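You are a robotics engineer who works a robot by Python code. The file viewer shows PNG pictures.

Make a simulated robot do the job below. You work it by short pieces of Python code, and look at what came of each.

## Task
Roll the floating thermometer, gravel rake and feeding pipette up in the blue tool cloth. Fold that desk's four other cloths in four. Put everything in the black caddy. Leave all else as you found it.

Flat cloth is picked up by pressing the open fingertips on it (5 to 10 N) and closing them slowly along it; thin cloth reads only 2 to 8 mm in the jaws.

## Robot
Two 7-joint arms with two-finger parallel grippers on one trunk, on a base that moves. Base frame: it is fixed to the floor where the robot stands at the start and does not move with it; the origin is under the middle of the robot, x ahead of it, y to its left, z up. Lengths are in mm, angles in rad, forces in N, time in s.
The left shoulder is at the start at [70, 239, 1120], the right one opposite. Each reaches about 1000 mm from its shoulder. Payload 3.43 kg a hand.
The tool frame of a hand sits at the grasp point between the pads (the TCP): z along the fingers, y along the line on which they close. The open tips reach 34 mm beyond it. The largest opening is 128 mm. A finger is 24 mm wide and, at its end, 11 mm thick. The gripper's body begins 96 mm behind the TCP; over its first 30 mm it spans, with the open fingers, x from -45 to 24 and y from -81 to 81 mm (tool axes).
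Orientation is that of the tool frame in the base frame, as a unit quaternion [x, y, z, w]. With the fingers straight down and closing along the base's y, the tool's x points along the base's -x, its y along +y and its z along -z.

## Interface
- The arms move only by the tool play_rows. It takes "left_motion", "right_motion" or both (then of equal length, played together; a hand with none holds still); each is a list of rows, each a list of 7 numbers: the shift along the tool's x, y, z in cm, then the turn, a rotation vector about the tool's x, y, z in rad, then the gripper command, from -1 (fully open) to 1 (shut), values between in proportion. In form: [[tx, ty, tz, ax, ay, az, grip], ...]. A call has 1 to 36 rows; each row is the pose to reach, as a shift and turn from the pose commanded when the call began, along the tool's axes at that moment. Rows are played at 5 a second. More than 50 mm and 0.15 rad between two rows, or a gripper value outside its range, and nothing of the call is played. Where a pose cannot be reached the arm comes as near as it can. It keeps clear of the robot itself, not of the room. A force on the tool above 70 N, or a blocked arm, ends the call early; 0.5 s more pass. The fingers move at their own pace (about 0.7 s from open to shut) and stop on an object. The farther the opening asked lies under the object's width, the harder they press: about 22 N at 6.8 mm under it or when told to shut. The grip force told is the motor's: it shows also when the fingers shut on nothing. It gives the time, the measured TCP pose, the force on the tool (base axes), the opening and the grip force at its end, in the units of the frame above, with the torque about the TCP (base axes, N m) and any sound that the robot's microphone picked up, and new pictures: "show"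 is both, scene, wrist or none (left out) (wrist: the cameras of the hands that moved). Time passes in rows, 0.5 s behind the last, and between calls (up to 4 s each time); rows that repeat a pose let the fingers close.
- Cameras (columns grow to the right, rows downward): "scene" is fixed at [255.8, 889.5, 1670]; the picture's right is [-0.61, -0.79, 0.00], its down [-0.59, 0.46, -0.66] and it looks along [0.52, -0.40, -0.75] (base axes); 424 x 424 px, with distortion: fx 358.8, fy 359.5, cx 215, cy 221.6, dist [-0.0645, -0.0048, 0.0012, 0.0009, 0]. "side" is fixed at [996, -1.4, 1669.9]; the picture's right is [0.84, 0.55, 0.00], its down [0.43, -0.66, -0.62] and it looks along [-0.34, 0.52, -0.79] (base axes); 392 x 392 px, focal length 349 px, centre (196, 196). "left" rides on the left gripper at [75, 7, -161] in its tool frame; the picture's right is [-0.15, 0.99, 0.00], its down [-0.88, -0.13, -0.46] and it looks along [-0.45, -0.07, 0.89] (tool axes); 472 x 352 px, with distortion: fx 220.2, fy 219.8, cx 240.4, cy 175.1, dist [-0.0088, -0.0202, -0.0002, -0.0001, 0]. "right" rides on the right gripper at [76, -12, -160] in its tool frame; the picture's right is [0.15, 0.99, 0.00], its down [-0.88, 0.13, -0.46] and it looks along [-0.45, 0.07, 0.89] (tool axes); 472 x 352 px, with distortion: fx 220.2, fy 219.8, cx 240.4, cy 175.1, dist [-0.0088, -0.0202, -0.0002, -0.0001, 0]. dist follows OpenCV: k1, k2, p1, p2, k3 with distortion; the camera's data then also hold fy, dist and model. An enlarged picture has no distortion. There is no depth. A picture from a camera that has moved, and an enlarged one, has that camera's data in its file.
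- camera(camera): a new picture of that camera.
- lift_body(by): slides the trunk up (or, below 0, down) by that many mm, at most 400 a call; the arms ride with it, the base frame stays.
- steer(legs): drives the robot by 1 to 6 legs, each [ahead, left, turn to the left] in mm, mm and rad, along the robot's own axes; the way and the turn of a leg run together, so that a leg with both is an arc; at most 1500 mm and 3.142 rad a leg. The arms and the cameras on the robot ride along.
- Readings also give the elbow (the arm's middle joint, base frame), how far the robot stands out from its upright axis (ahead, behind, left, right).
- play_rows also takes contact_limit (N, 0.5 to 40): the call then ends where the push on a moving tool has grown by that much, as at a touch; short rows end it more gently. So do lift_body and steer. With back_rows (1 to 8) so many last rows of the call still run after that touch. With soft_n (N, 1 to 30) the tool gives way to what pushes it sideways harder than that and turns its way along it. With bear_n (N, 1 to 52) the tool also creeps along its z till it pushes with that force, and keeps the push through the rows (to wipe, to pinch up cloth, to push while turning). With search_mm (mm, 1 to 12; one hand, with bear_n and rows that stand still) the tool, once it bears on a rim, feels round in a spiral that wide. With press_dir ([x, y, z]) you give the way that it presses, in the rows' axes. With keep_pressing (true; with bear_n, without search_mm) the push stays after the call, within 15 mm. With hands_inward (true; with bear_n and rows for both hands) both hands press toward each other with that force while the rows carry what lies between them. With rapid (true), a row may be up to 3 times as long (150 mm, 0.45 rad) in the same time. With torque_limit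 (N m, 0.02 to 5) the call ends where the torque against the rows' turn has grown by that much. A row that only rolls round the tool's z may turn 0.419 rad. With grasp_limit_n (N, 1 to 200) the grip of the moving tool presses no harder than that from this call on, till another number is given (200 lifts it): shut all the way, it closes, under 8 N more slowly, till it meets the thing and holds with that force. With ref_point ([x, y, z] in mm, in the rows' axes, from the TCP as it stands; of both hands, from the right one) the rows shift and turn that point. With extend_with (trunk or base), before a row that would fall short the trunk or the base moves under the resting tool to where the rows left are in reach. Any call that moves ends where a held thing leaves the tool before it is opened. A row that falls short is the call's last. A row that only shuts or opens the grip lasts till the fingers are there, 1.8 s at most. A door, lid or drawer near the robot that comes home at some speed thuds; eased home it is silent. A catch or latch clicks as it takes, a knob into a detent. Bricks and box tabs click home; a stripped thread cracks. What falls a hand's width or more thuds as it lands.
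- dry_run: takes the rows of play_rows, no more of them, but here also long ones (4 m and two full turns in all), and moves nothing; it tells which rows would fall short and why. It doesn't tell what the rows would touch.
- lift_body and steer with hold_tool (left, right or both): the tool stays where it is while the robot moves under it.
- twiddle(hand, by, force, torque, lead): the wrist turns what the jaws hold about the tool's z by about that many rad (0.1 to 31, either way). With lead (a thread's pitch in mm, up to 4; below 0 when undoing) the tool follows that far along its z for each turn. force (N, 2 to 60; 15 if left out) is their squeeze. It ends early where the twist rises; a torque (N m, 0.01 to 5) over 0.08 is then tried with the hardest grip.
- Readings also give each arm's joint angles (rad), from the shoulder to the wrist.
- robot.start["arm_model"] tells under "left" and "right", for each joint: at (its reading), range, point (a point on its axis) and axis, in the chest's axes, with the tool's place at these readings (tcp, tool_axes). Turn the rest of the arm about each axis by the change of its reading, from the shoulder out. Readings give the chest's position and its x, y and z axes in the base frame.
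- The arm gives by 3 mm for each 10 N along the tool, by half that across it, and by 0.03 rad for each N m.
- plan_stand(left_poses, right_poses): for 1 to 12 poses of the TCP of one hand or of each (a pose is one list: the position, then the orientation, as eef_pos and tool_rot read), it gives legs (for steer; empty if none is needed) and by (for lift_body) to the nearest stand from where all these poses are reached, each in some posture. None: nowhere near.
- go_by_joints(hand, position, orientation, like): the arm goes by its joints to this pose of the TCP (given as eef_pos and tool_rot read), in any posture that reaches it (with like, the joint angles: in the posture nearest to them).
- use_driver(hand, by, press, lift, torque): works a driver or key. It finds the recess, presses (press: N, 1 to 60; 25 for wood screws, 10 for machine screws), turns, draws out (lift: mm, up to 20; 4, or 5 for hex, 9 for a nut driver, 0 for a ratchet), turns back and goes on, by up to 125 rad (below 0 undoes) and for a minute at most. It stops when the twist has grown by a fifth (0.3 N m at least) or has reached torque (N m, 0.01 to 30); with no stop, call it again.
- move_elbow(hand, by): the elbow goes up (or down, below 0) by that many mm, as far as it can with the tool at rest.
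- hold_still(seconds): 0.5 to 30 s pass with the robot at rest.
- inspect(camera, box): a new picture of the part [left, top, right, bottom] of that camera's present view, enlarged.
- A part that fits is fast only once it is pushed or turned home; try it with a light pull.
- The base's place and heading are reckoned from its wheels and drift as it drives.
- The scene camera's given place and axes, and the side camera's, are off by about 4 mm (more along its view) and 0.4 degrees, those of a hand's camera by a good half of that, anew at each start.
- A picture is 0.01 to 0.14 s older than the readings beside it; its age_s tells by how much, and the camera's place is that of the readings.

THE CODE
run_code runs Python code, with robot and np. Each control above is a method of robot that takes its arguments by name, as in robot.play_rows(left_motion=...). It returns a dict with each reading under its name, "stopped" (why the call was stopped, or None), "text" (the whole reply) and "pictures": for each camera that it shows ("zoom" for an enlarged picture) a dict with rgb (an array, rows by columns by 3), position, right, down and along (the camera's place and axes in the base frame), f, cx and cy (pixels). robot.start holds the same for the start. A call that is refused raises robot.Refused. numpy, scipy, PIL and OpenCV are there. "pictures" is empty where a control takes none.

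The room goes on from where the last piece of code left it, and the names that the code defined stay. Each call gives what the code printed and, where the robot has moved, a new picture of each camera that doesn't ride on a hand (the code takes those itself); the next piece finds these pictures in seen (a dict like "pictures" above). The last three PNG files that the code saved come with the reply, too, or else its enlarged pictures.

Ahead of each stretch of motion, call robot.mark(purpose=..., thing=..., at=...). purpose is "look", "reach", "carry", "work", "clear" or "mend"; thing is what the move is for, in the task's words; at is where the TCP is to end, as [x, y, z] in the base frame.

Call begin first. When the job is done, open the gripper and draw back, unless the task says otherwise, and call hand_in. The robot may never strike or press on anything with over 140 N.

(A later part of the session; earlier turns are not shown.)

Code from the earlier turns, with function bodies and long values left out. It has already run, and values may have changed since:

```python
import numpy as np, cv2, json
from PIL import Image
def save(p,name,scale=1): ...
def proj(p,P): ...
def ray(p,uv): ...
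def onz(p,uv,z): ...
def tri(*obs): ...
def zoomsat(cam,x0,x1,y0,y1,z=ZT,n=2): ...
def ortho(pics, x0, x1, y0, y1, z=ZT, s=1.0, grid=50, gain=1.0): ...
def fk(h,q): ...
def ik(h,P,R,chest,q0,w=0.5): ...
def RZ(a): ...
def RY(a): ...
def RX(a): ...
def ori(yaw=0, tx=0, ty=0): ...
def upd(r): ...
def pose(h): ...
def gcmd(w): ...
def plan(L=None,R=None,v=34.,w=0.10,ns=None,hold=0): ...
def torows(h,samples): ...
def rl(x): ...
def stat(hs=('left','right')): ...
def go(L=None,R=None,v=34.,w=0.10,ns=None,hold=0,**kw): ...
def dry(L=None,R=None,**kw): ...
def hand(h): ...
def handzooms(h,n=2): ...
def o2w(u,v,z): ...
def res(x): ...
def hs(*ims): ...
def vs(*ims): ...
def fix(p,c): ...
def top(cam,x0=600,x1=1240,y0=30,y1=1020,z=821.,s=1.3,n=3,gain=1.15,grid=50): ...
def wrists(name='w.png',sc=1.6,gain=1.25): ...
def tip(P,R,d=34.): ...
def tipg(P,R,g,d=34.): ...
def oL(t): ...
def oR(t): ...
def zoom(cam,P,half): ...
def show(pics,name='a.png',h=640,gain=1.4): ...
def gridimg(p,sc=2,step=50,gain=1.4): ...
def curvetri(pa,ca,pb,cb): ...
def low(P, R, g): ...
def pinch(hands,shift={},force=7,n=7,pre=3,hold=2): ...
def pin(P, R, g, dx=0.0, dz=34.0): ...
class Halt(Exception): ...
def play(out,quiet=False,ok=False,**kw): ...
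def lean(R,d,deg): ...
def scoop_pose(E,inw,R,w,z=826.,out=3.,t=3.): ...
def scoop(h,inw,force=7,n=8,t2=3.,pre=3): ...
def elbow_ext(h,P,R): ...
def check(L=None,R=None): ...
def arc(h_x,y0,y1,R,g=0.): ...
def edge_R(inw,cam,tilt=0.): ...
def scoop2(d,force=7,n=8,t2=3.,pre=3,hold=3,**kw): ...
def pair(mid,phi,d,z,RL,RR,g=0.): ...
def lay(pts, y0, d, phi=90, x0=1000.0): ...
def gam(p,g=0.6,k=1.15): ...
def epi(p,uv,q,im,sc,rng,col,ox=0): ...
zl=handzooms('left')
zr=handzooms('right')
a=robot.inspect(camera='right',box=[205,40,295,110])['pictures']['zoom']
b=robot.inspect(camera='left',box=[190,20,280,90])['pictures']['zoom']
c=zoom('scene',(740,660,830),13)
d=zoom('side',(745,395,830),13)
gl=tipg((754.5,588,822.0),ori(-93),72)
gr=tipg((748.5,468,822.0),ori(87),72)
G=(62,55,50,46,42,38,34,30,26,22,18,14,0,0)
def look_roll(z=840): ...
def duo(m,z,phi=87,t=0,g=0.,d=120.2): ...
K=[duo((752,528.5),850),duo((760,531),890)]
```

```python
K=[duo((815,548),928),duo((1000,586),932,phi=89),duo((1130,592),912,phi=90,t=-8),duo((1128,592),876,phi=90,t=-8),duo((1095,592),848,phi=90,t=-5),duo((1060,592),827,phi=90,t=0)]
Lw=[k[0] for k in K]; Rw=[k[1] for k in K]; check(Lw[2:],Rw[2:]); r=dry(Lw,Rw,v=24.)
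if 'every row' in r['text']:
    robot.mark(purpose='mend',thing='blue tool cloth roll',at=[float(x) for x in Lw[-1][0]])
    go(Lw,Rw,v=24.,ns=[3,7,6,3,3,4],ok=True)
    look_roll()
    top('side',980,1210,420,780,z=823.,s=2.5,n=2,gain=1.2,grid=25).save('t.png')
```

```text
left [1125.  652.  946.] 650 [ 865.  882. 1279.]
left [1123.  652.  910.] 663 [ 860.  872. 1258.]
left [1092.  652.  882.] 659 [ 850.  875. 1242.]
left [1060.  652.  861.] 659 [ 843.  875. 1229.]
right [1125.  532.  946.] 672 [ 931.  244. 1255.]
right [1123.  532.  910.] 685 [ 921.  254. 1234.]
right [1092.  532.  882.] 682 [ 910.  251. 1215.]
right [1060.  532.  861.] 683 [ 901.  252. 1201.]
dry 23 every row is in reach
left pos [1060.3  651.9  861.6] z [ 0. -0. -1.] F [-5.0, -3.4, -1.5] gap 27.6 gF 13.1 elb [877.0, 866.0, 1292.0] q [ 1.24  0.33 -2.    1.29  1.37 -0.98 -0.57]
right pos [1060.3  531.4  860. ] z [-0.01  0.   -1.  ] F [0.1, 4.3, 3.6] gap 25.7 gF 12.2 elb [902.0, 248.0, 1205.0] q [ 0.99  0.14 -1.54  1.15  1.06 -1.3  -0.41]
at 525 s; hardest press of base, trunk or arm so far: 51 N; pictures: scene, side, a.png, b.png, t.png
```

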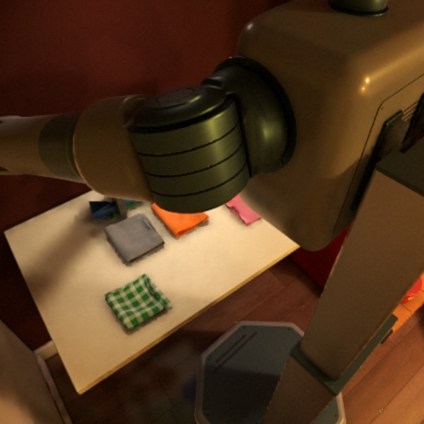

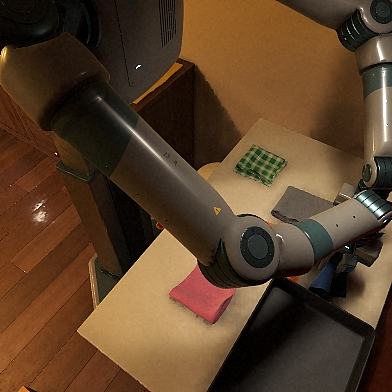

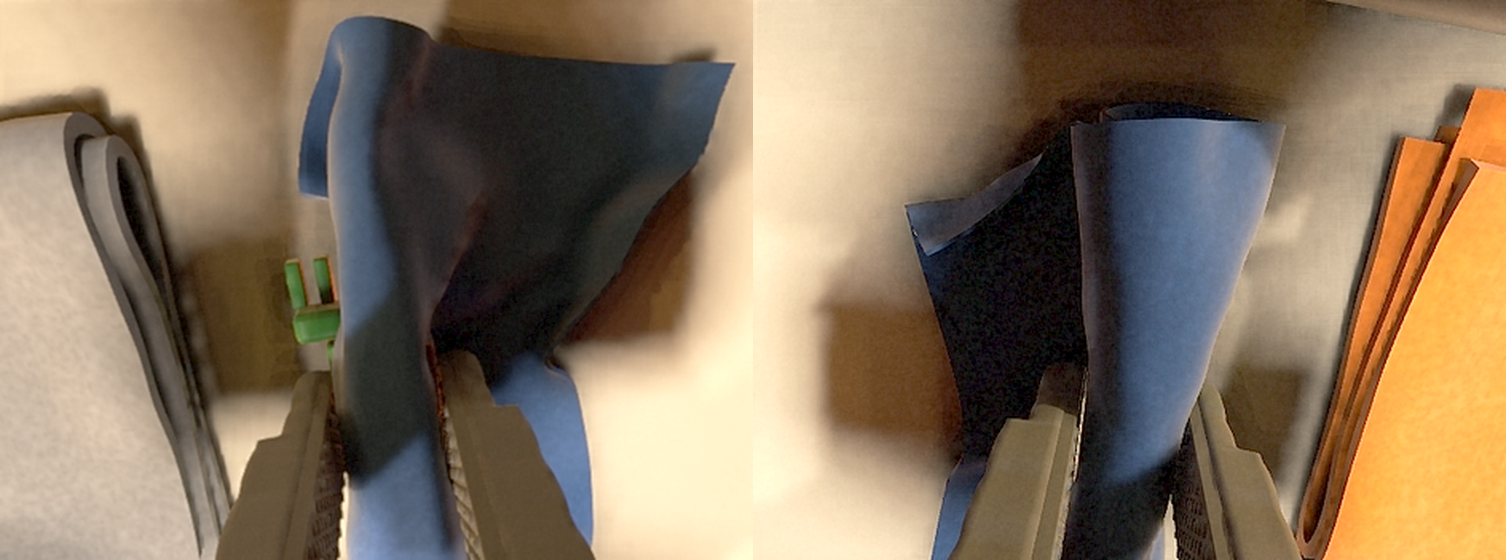

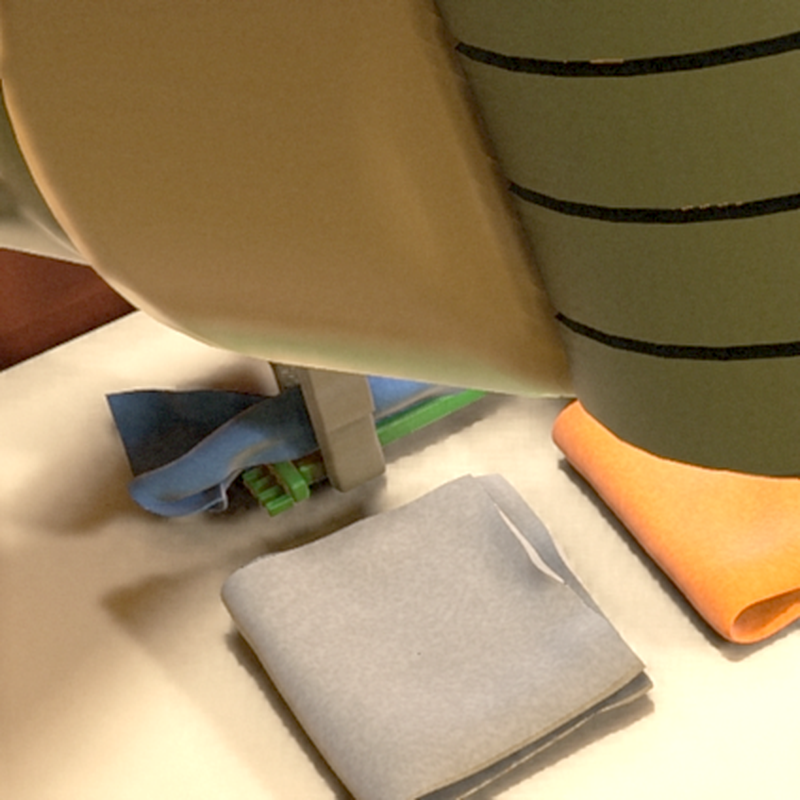

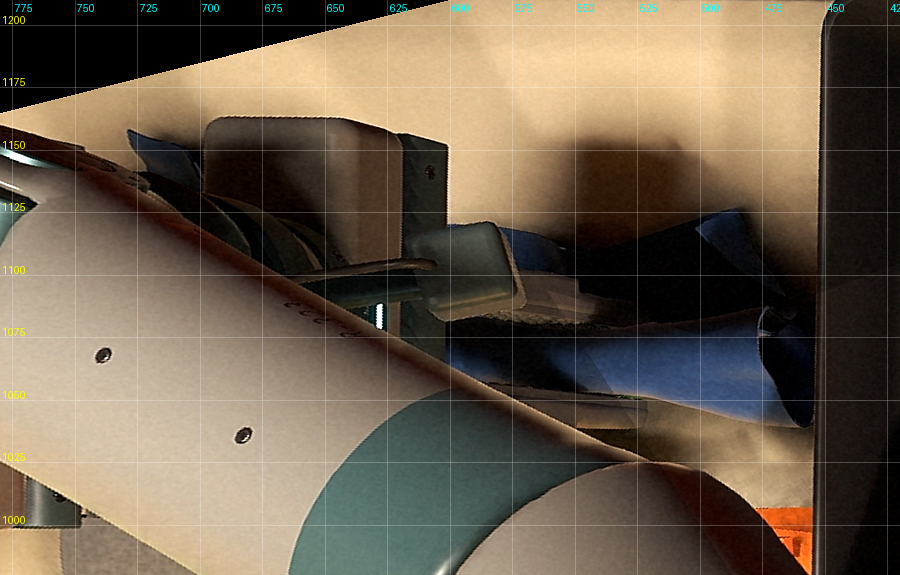

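```python
K=[duo((1060,592),826,phi=90,g=34),duo((1060,592),826,phi=90,g=50),duo((1060,592),862,phi=90,g=54),duo((1040,600),915,phi=90,g=54)]
Lw=[k[0] for k in K]; Rw=[k[1] for k in K]
robot.mark(purpose='clear',thing='blue tool cloth roll',at=[float(x) for x in Lw[-1][0]])
go(Lw,Rw,ns=[2,2,3,3],ok=True,grasp_limit_n=200)
zl=handzooms('left'); zr=handzooms('right')
def orth2(x0,x1,y0,y1,ym,z=826.,s=3.,g=0.55,k=1.25,ov=30,grid=25):
    zl=[gam(p,g,k) for p in handzooms('left')]; zr=[gam(p,g,k) for p in handzooms('right')]
    for p in zl+zr: p['rgb']=p['rgb'].astype(np.uint8)
    return hs(ortho(zl,x0,x1,ym-ov,y1,z,s,grid=grid),ortho(zr,x0,x1,y0,ym+ov,z,s,grid=grid))
orth2(990,1190,430,770,600,s=4.).save('t.png')
c=zoom('scene',(1060,690,830),26); d=zoom('side',(1070,480,830),24)
show([gam(c,0.5,1.3),gam(d,0.5,1.3)],'b.png',h=700,gain=1.)
```

```text
left pos [1039.6  659.9  949.6] z [ 0.  0. -1.] F [0.6, 0.2, -0.9] gap 54.2 gF 0.0 elb [877.0, 910.0, 1352.0] q [ 1.39  0.44 -1.99  1.56  1.38 -1.08 -0.45]
right pos [1040.5  539.5  949.4] z [ 0. -0. -1.] F [0.4, 0.6, -0.9] gap 54.2 gF 0.1 elb [923.0, 223.0, 1242.0] q [ 1.09  0.21 -1.52  1.42  1.1  -1.45 -0.25]
at 530 s; hardest press of base, trunk or arm so far: 51 N; pictures: scene, side, t.png, b.png
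```

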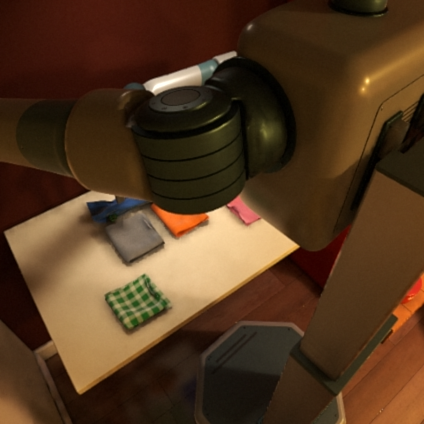

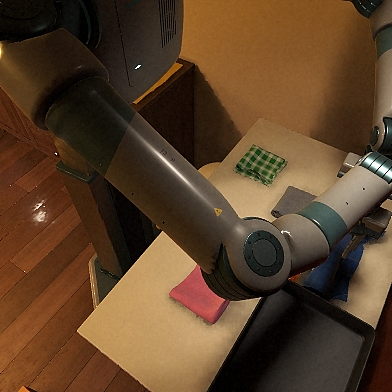

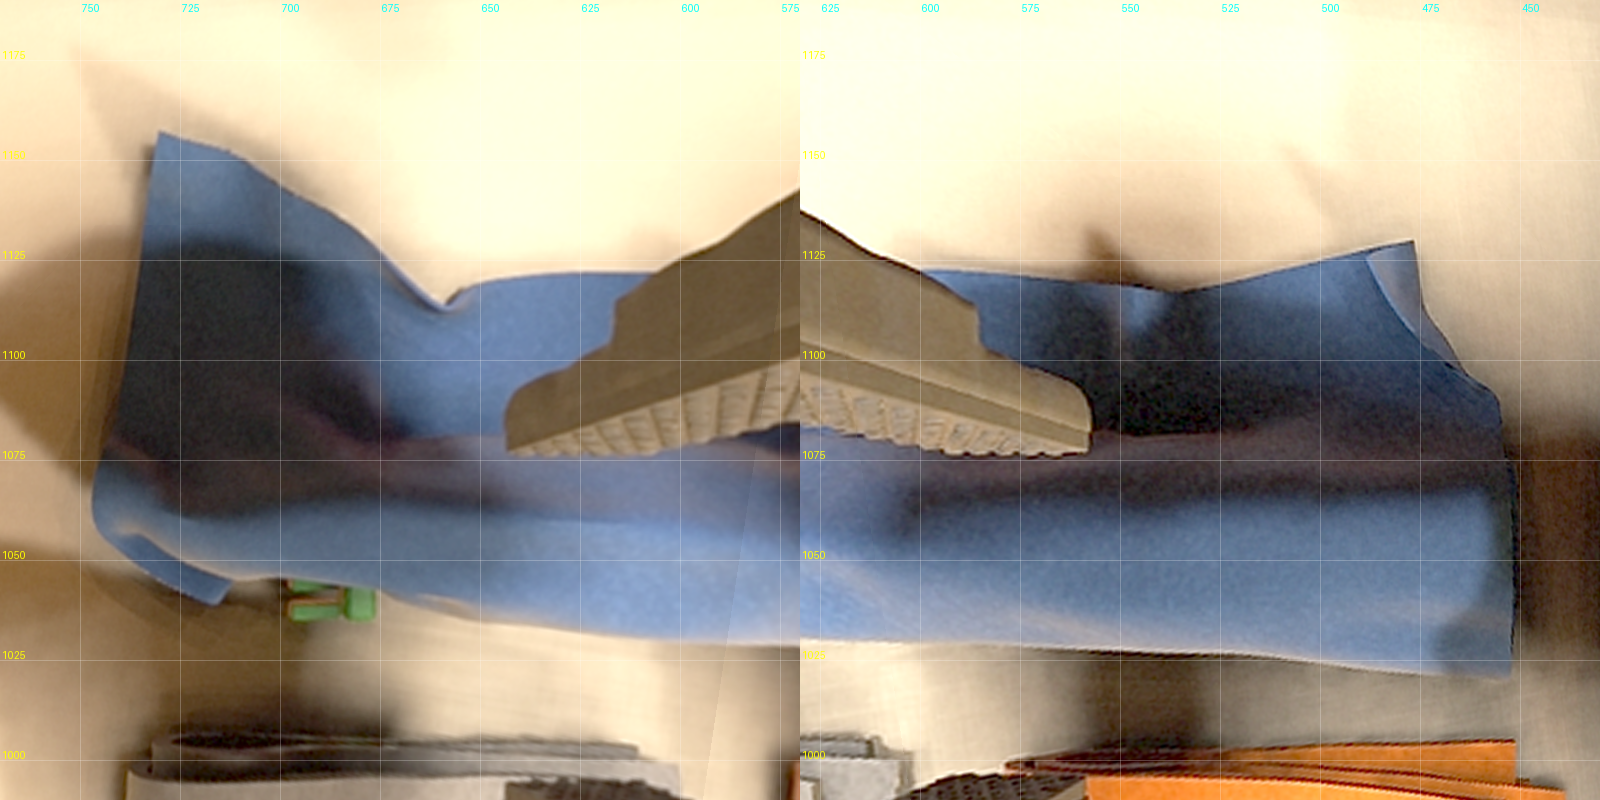

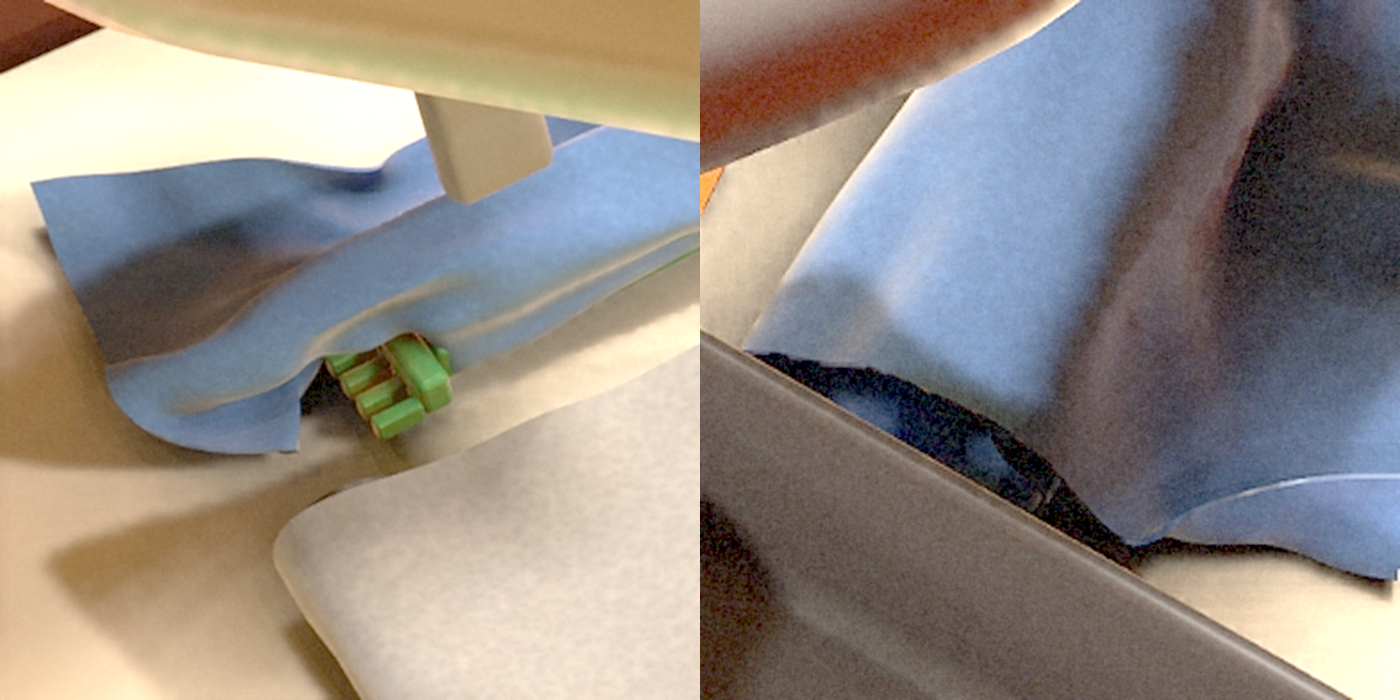

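```python
zr=[gam(p,0.5,1.3) for p in handzooms('right')]
for p in zr: p['rgb']=p['rgb'].astype(np.uint8)
sd=[gam(fix(p,'side'),0.5,1.3) for p in zoomsat('side',930,1220,40,450,850.,2)]
for p in sd: p['rgb']=p['rgb'].astype(np.uint8)
hs(ortho(zr,920,1230,230,460,878.,2.2,grid=25),ortho(sd,920,1230,30,460,878.,2.2,grid=25)).save('t.png')
orth2(830,1030,420,770,600,z=836.,s=3.5,g=0.8,k=1.1).save('a.png')
```

```text
at 530 s; hardest press of base, trunk or arm so far: 51 N; pictures: t.png, a.png
```

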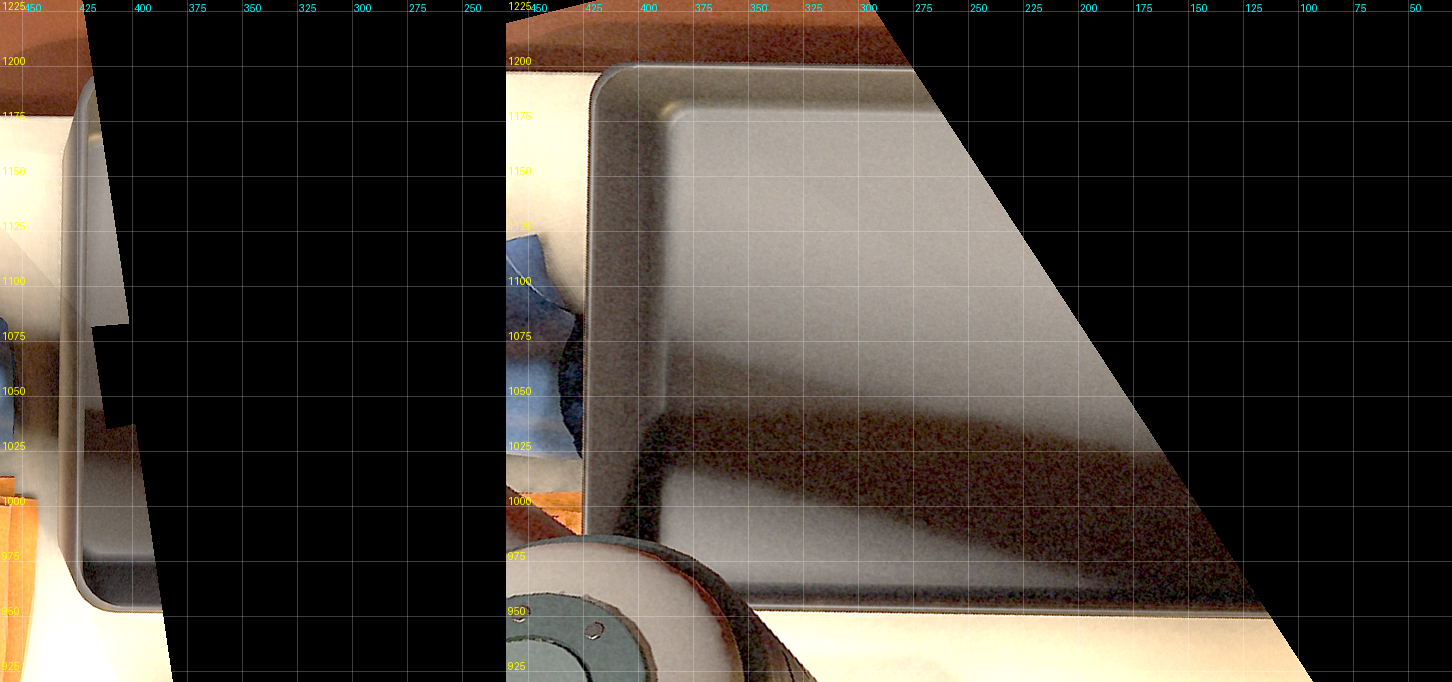

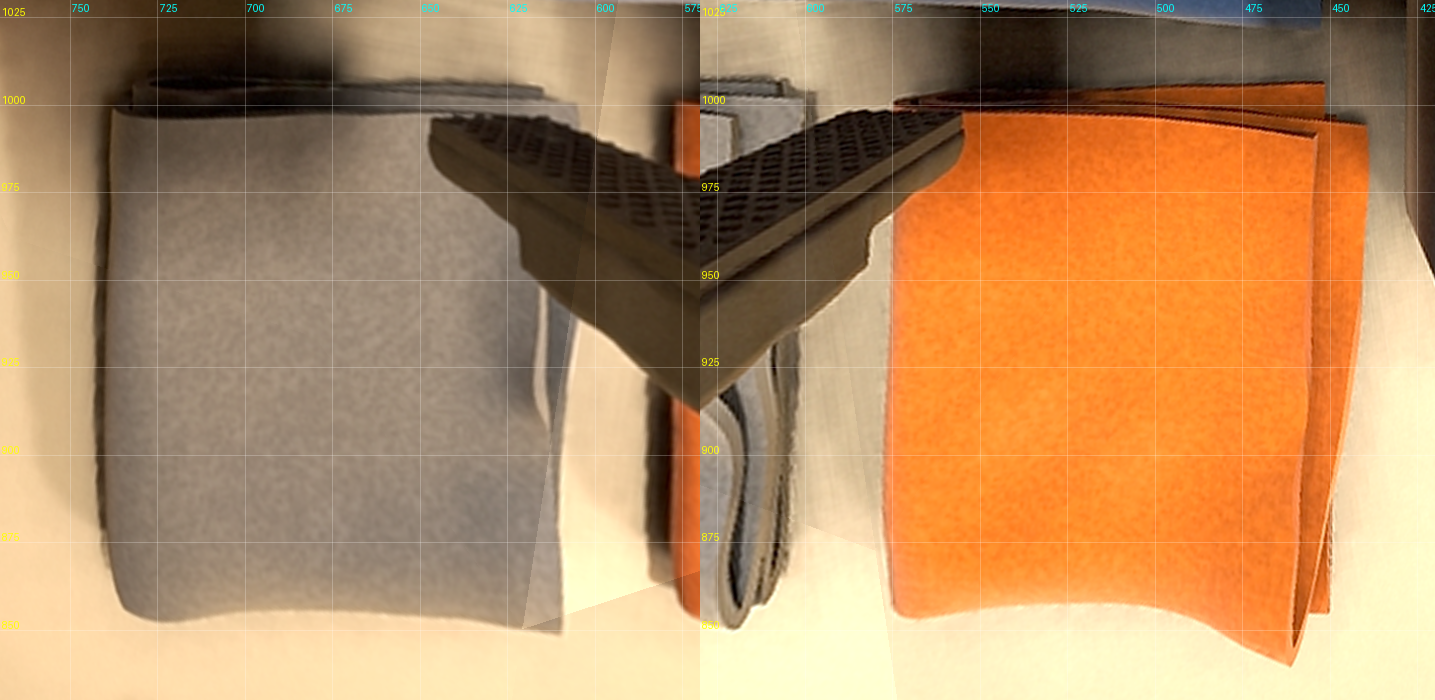

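```python
inw=(0,-1)
spo=scoop_pose((928,578),inw,ori(0),42,z=831,t=12.); spg=scoop_pose((931,741),inw,ori(0),42,z=831,t=12.)
Rw=[tipg((975,545,905),ori(45,0,5),46),(spo[0]+[2,0,34],lean(ori(5),(0,1,0),12),42),spo]
Lw=[tipg((975,745,925),ori(-45,0,5),46),(spg[0]+[2,42,75],lean(ori(-5),(0,1,0),12),42),(spg[0]+[0,40,65],spg[1],42)]
check(Lw,Rw); r=dry(Lw,Rw,w=0.125)
if 'every row' in r['text']:
    robot.mark(purpose='reach',thing='orange cloth',at=[float(x) for x in spo[0]])
    go(Lw,Rw,w=0.125,ns=[0,0,3],quiet=True)
    scoop('right',inw,t2=0.,force=7)
    b=robot.inspect(camera='right',box=[140,40,340,220])['pictures']['zoom']; a=zoom('scene',(928,570,835),26)
    show([gam(b,0.8,1.1),gam(a,0.8,1.1)],'a.png',h=600,gain=1.)
```

```text
left [975. 748. 959.] 534 [ 775. 1021. 1297.]
left [933. 772. 939.] 517 [ 728. 1058. 1297.]
left [931. 770. 929.] 520 [ 728. 1056. 1291.]
right [975. 548. 939.] 600 [ 911.  239. 1213.]
right [930. 567. 898.] 618 [ 878.  284. 1170.]
right [928. 567. 864.] 634 [ 863.  289. 1153.]
dry 16 every row is in reach
right pos [927.7 550.3 866.2] z [ 0.   -0.21 -0.98] F [-0.8, 2.5, 7.1] gap 9.3 gF 21.3 elb [844.0, 270.0, 1134.0] q [ 0.78  0.08 -1.41  1.45  0.73 -1.74  1.4 ]
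at 537 s; hardest press of base, trunk or arm so far: 51 N; pictures: scene, side, a.png
```

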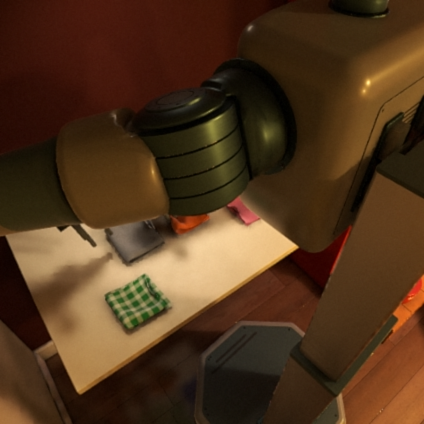

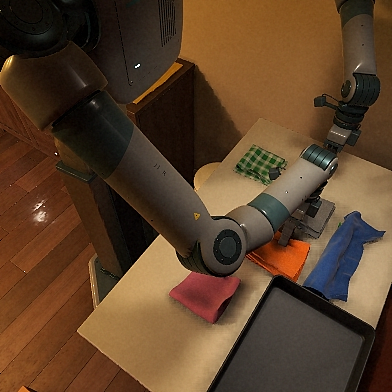

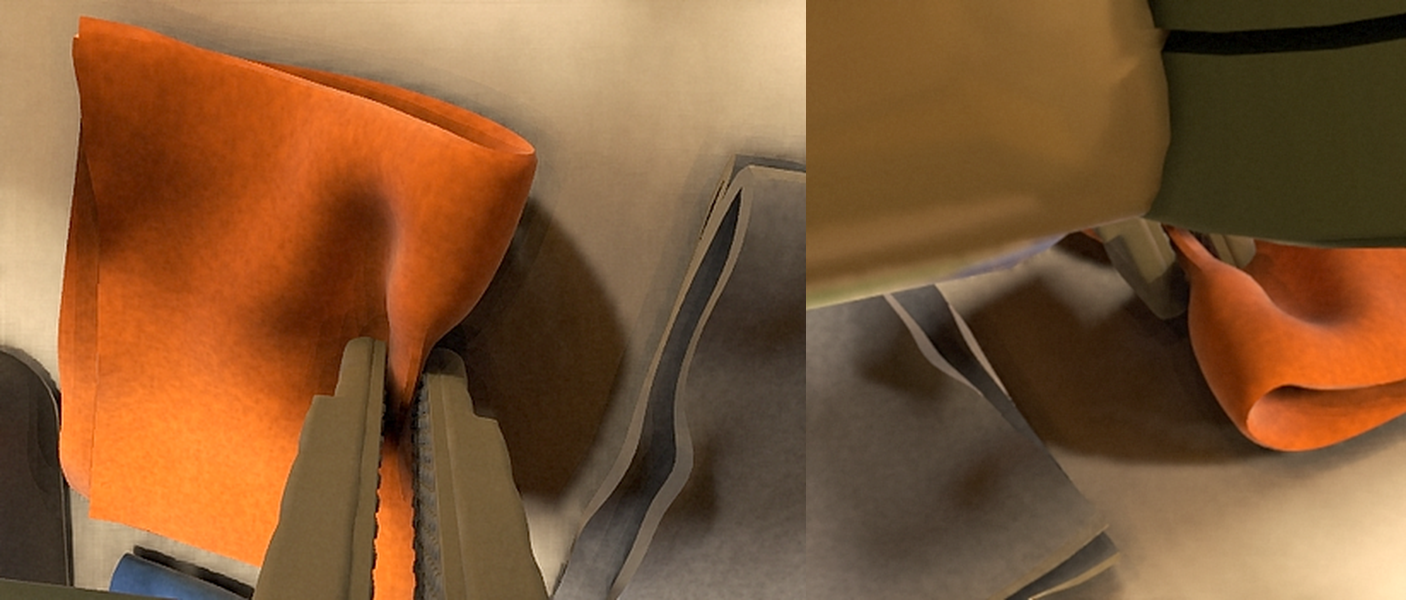

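```python
Rw=[tipg((930,535,880),ori(0,0,10),0.),tipg((950,490,965),ori(0,0,8),0.),tipg((1020,330,1002),ori(0,0,8),0.),tipg((1052,125,1000),ori(0,0,12),0.)]
p,R=pose('left')
Lw=[(p,R,42),(spg[0]+[0,25,52],spg[1],42),(spg[0]+[0,3,22],spg[1],42),spg]
check(R=Rw); r=dry(Lw,Rw,v=28.)
if 'every row' in r['text'] and min(elbow_ext('right',w_[0],w_[1])[1][1] for w_ in Rw)>-85:
    robot.mark(purpose='carry',thing='orange cloth',at=[float(x) for x in Rw[-1][0]])
    go(Lw,Rw,v=28.,ns=[3,4,0,0])
    wrists()
    a=zoom('side',(1050,160,940),70); show([gam(a,0.7,1.1)],'a.png',h=600,gain=1.)
```

```text
right [930. 541. 913.] 590 [ 885.  248. 1179.]
right [950. 495. 999.] 537 [ 923.  191. 1246.]
right [1020.  335. 1036.] 521 [ 904.   53. 1310.]
right [1052.  132. 1033.] 543 [ 828.  -60. 1340.]
dry 21 every row is in reach
left pos [930.9 728.8 864.4] z [ 0.   -0.2  -0.98] F [-3.0, 1.0, 1.3] gap 42.2 gF 0.1 elb [773.0, 1015.0, 1281.0] q [ 1.12  0.74 -1.9   1.74  1.2  -0.86  1.03]
right pos [1050.9  128.5 1029.3] z [ 0.   -0.21 -0.98] F [-1.7, -0.1, -1.9] gap 9.0 gF 21.3 elb [817.0, -63.0, 1323.0] q [ 1.12  0.96 -1.41  1.77  1.14 -1.58  0.92]
at 543 s; hardest press of base, trunk or arm so far: 51 N; pictures: scene, side, w.png, a.png
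```

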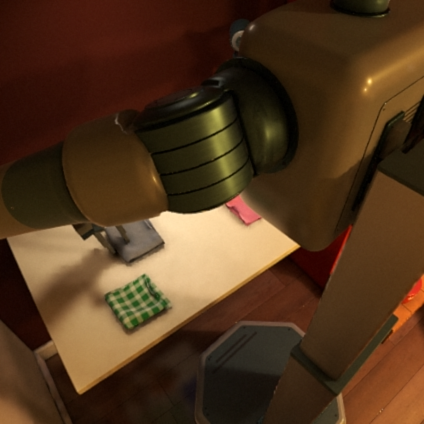

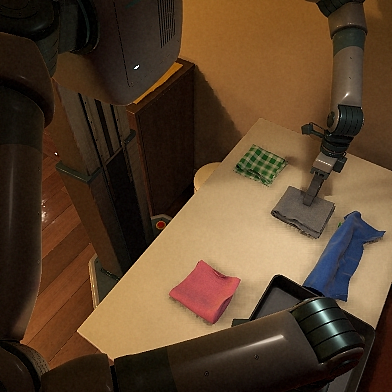

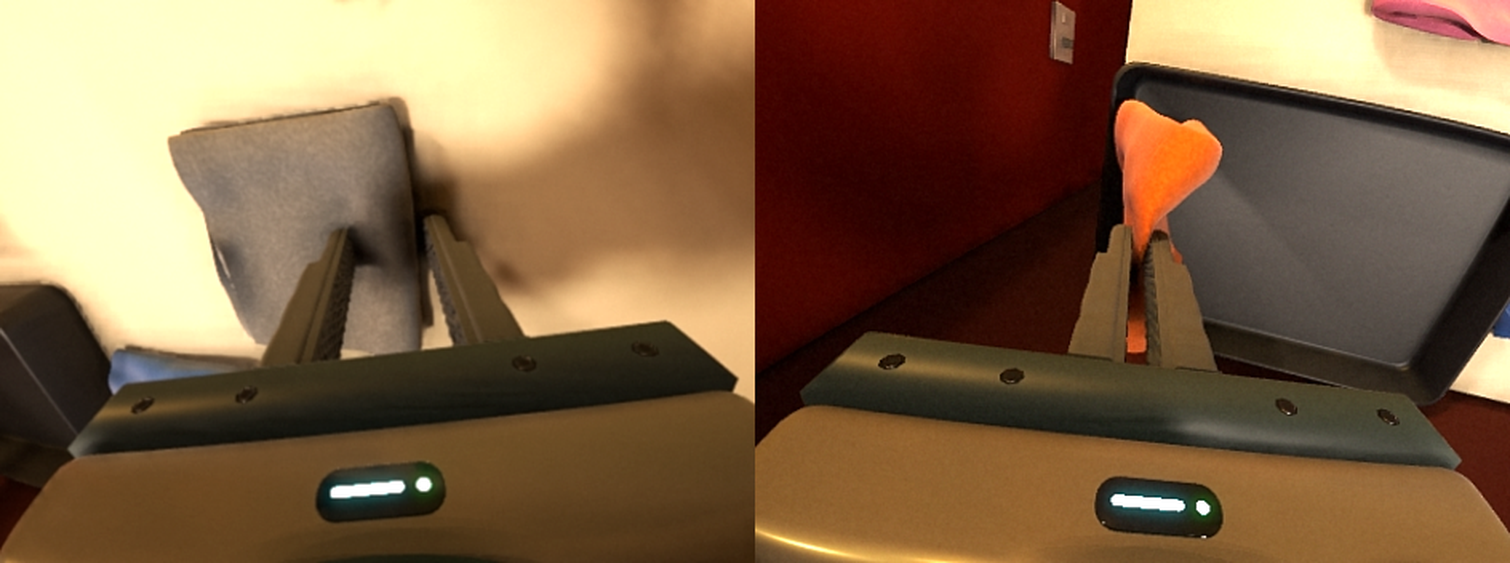

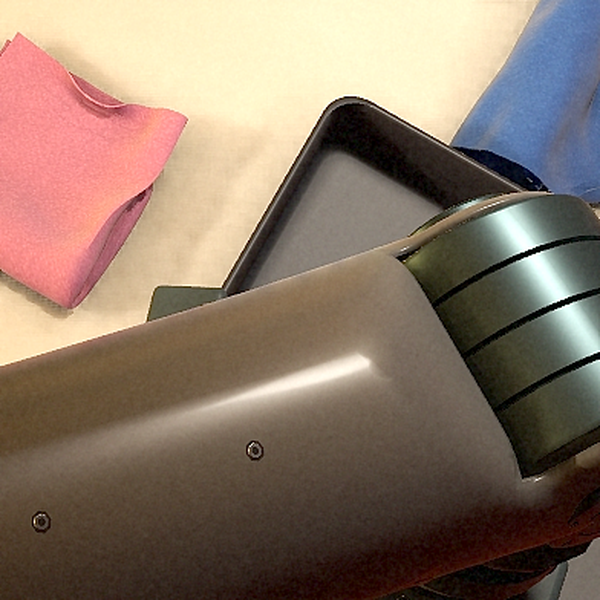

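```python
b=robot.inspect(camera='right',box=[180,20,340,230])['pictures']['zoom']
zr=[gam(p,0.5,1.3) for p in handzooms('right')]
for p in zr: p['rgb']=p['rgb'].astype(np.uint8)
a=zoom('left',(1050,125,930),30) if proj(hand('left'),np.array([1050,125,930.]))[0][0]>30 else b
hs(Image.fromarray(gam(b,0.8,1.1)['rgb'].astype(np.uint8)).resize((914,680),Image.LANCZOS),ortho(zr,920,1230,30,460,878.,2.2,grid=25)).save('t.png')
```

```text
Traceback (most recent call last):
  File "code166", line 5, in <module>
    hs(Image.fromarray(gam(b,0.8,1.1)['rgb'].astype(np.uint8)).resize((914,680),Image.LANCZOS),ortho(zr,920,1230,30,460,878.,2.2,grid=25)).save('t.png')
    ~~^^^^^^^^^^^^^^^^^^^^^^^^^^^^^^^^^^^^^^^^^^^^^^^^^^^^^^^^^^^^^^^^^^^^^^^^^^^^^^^^^^^^^^^^^^^^^^^^^^^^^^^^^^^^^^^^^^^^^^^^^^^^^^^^^^^^
  File "code13", line 7, in hs
    def hs(*ims): return Image.fromarray(np.hstack([np.array(i) for i in ims]))
                                         ~~~~~~~~~^^^^^^^^^^^^^^^^^^^^^^^^^^^^
ValueError: all the input array dimensions except for the concatenation axis must match exactly, but along dimension 0, the array at index 0 has size 680 and the array at index 1 has size 682
at 543 s; hardest press of base, trunk or arm so far: 51 N; pictures: 1243_zoom.png, 1244_zoom.png, 1245_zoom.png
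```

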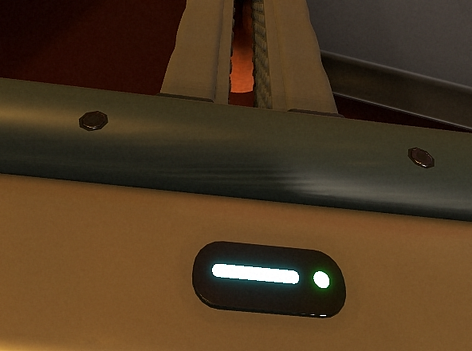

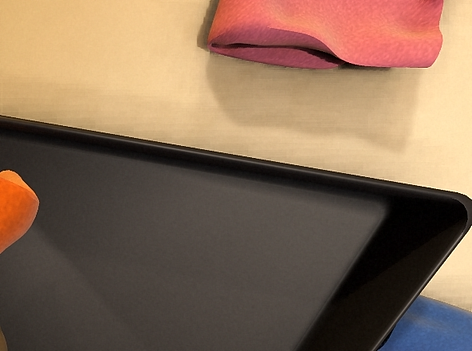

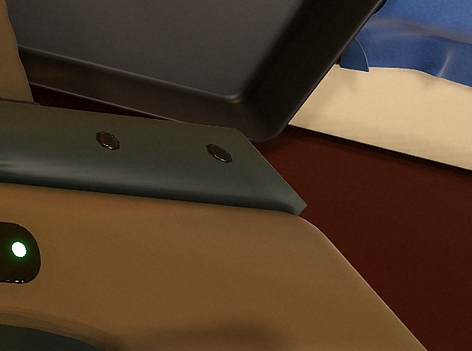

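```python
def hs(*ims):
    H=max(i.height for i in ims); W_=sum(i.width for i in ims); o=Image.new('RGB',(W_,H)); x=0
    for i in ims: o.paste(i,(x,0)); x+=i.width
    return o
def pim(p,g=0.7,k=1.15,h=640):
    i=Image.fromarray(gam(p,g,k)['rgb'].astype(np.uint8)); return i.resize((int(i.width*h/i.height),h),Image.LANCZOS)
hs(pim(b,0.8,1.1,680),ortho(zr,920,1230,30,460,878.,2.2,grid=25)).save('t.png')
```

```text
at 543 s; hardest press of base, trunk or arm so far: 51 N; pictures: t.png
```

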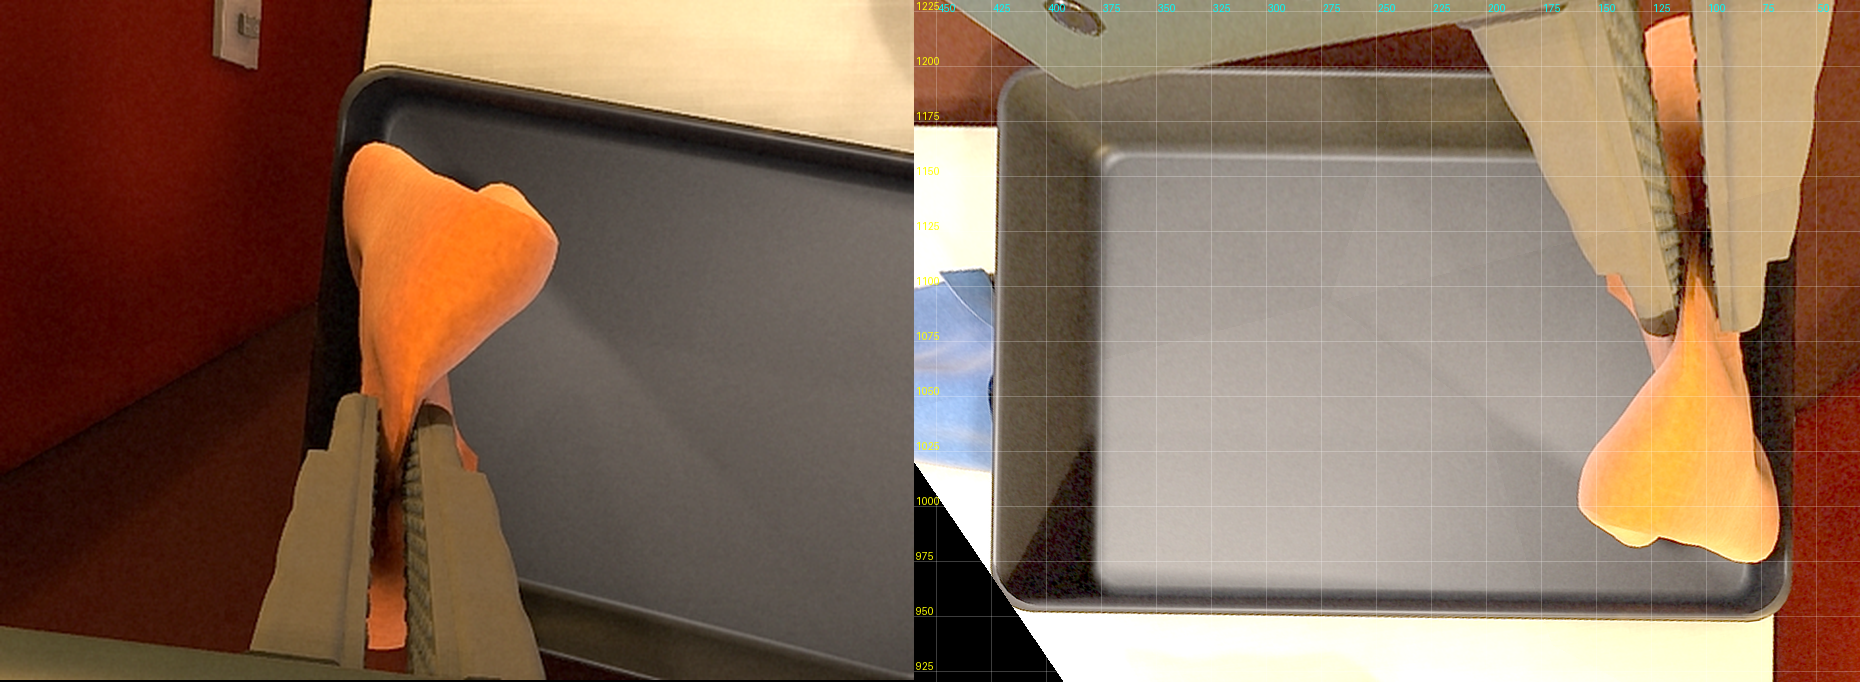

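```python
def layq(x,y0,sg=1,dz=0.,L=112.,yaw=0):
    P=[(x+8,0,952,12),(x+4,30,924,16),(x+1,63,896,20),(x,L-18,866,25),(x,L,847,28)]
    return [tipg((a,y0+sg*b,z+dz),ori(yaw,0,sg*t),0.) for a,b,z,t in P]
Rw=layq(1041,103); check(R=Rw)
robot.mark(purpose='carry',thing='orange cloth',at=[float(x) for x in Rw[-1][0]])
go(R=Rw,v=22.)
b=robot.inspect(camera='right',box=[120,20,340,230])['pictures']['zoom']; a=zoom('side',(1042,170,840),45)
hs(pim(b),pim(a)).save('a.png')
```

```text
right [1049.  110.  985.] 558 [ 817.  -65. 1317.]
right [1045.  142.  957.] 563 [ 835.  -36. 1289.]
right [1042.  178.  928.] 576 [ 851.    2. 1259.]
right [1041.  211.  897.] 599 [ 863.   48. 1227.]
right [1041.  231.  877.] 617 [ 867.   79. 1208.]
right pos [1041.1  231.8  878. ] z [-0.   -0.47 -0.88] F [-1.4, -0.8, -2.1] gap 9.0 gF 20.9 elb [874.0, 78.0, 1225.0] q [ 0.98  0.55 -1.6   1.47  0.87 -1.64  1.14]
at 546 s; hardest press of base, trunk or arm so far: 51 N; pictures: scene, side, a.png
```

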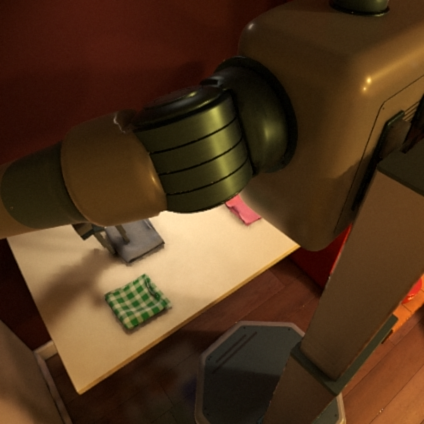

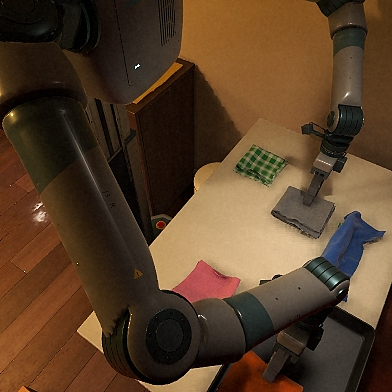

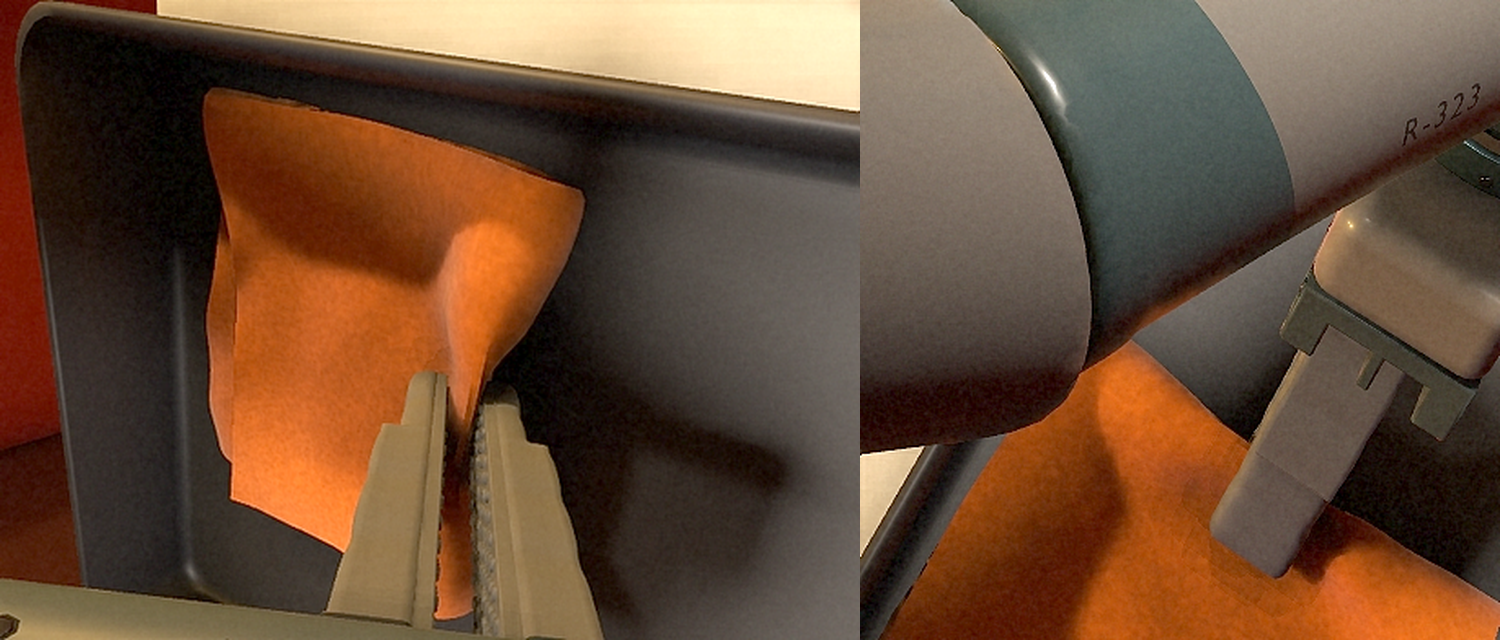

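```python
Rw=[tipg((1041,216,847),ori(0,0,28),30),tipg((1041,236,872),ori(0,0,24),36),tipg((1020,250,925),ori(0,0,12),40)]
robot.mark(purpose='clear',thing='orange cloth',at=[float(x) for x in Rw[-1][0]])
go(R=Rw,ns=[3,2,3],ok=True,quiet=True)
b=robot.inspect(camera='right',box=[100,20,340,230])['pictures']['zoom']
o=ortho([b],940,1200,50,300,838.,2.5,gain=1.3,grid=25)
spp=scoop_pose((816,246),(0,1),ori(0),38,z=862,t=6.)
Rw=[tipg((910,262,915),ori(0,0,2),38),spp]; check(R=Rw)
if min(elbow_ext('right',w_[0],w_[1])[1][1] for w_ in Rw)>-90:
    robot.mark(purpose='reach',thing='pink cloth',at=[float(x) for x in spp[0]])
    go(R=Rw)
robot.mark(purpose='reach',thing='grey cloth',at=[931.,712.,864.])
scoop('left',(0,-1),t2=0.,force=7)
a=robot.inspect(camera='left',box=[140,40,340,220])['pictures']['zoom']
zr=handzooms('right')
hs(o,pim(a)).save('a.png'); ortho(zr,720,920,210,410,826.,3.,gain=1.2,grid=25).save('t.png')
```

```text
right [910. 263. 949.] 446 [ 807.  -43. 1256.]
right [816. 258. 896.] 411 [ 731.  -80. 1225.]
right pos [816.1 258.  896. ] z [-0.01  0.1  -0.99] F [-1.6, -1.1, -0.6] gap 38.1 gF 0.1 elb [734.0, -79.0, 1233.0] q [ 0.66  0.99 -1.5   2.21  0.77 -1.23  1.38]
left pos [931.4 710.8 864.3] z [ 0.   -0.2  -0.98] F [-1.8, 3.4, 6.0] gap 14.6 gF 21.9 elb [780.0, 1005.0, 1276.0] q [ 1.11  0.71 -1.88  1.74  1.18 -0.87  1.06]
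at 553 s; hardest press of base, trunk or arm so far: 51 N; pictures: scene, side, a.png, t.png
```

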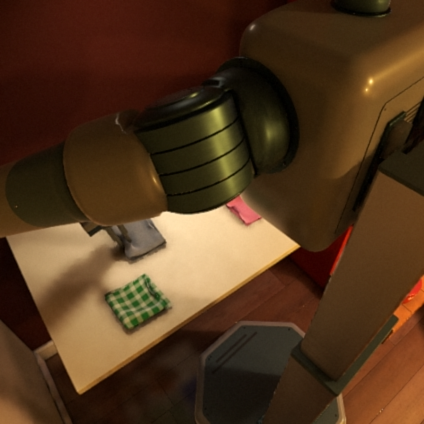

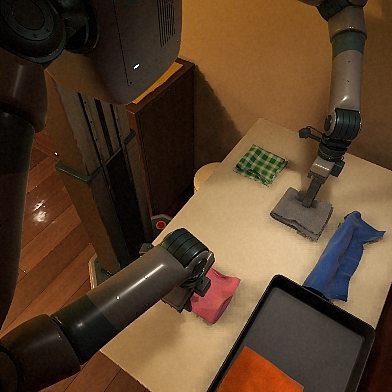

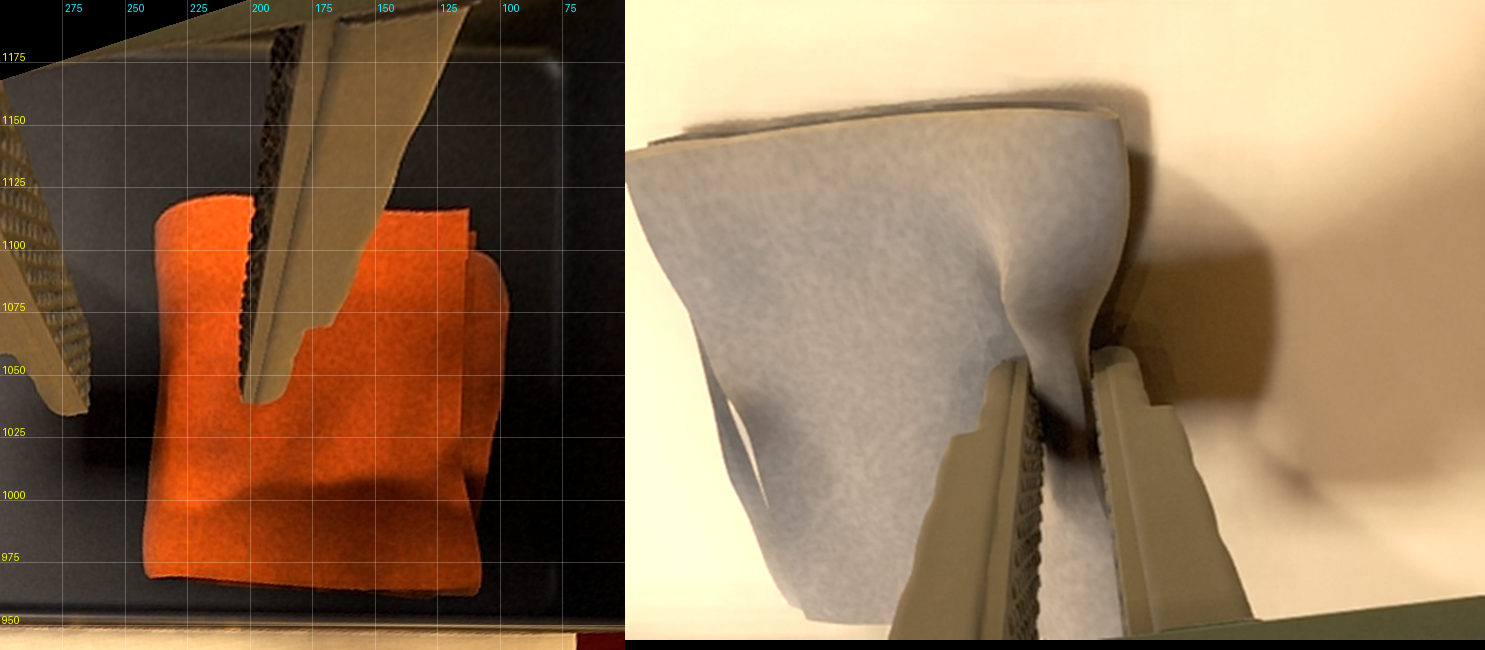

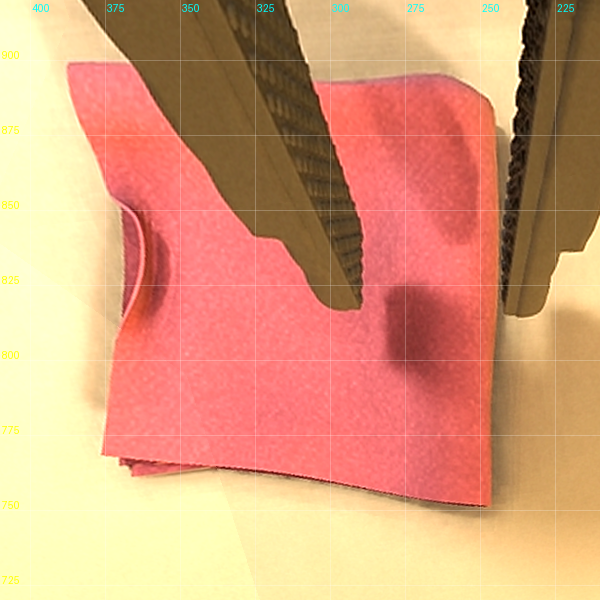

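```python
Lw=[tipg((933,698,880),ori(0,0,10),0.),tipg((955,650,965),ori(0,0,9),0.),tipg((1020,450,1003),ori(0,0,10),0.),tipg((1050,275,1000),ori(0,0,14),0.)]
spp=scoop_pose((819,245),(0,1),ori(0),38,z=827,t=6.); p,R=pose('right')
Rw=[(p+(spp[0]-p)*f,spp[1],38) for f in (0.2,0.6,1.,1.)]
check(L=Lw); r=dry(Lw,Rw,v=28.)
if 'every row' in r['text']:
    robot.mark(purpose='carry',thing='grey cloth',at=[float(x) for x in Lw[-1][0]])
    go(Lw,Rw,v=28.,ns=[3,4,0,0])
    b=robot.inspect(camera='left',box=[100,20,340,230])['pictures']['zoom']; a=zoom('side',(1045,250,900),70)
    hs(pim(b),pim(a)).save('a.png')
```

```text
left [933. 704. 913.] 524 [ 761. 1012. 1262.]
left [955. 655. 999.] 501 [ 805.  988. 1300.]
left [1020.  456. 1036.] 591 [ 899.  810. 1308.]
left [1050.  283. 1033.] 692 [ 902.  640. 1310.]
dry 21 every row is in reach
left pos [1050.8  282.2 1030. ] z [ 0.   -0.24 -0.97] F [-2.5, 1.6, -0.9] gap 14.3 gF 20.5 elb [906.0, 644.0, 1323.0] q [ 1.3  -0.19 -1.67  1.09  1.44 -1.18  1.21]
right pos [819.5 257.1 860.7] z [-0.    0.1  -0.99] F [-1.9, -0.8, -0.7] gap 38.1 gF 0.1 elb [731.0, -70.0, 1218.0] q [ 0.63  0.96 -1.51  2.12  0.74 -1.18  1.36]
at 559 s; hardest press of base, trunk or arm so far: 51 N; pictures: scene, side, a.png
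```

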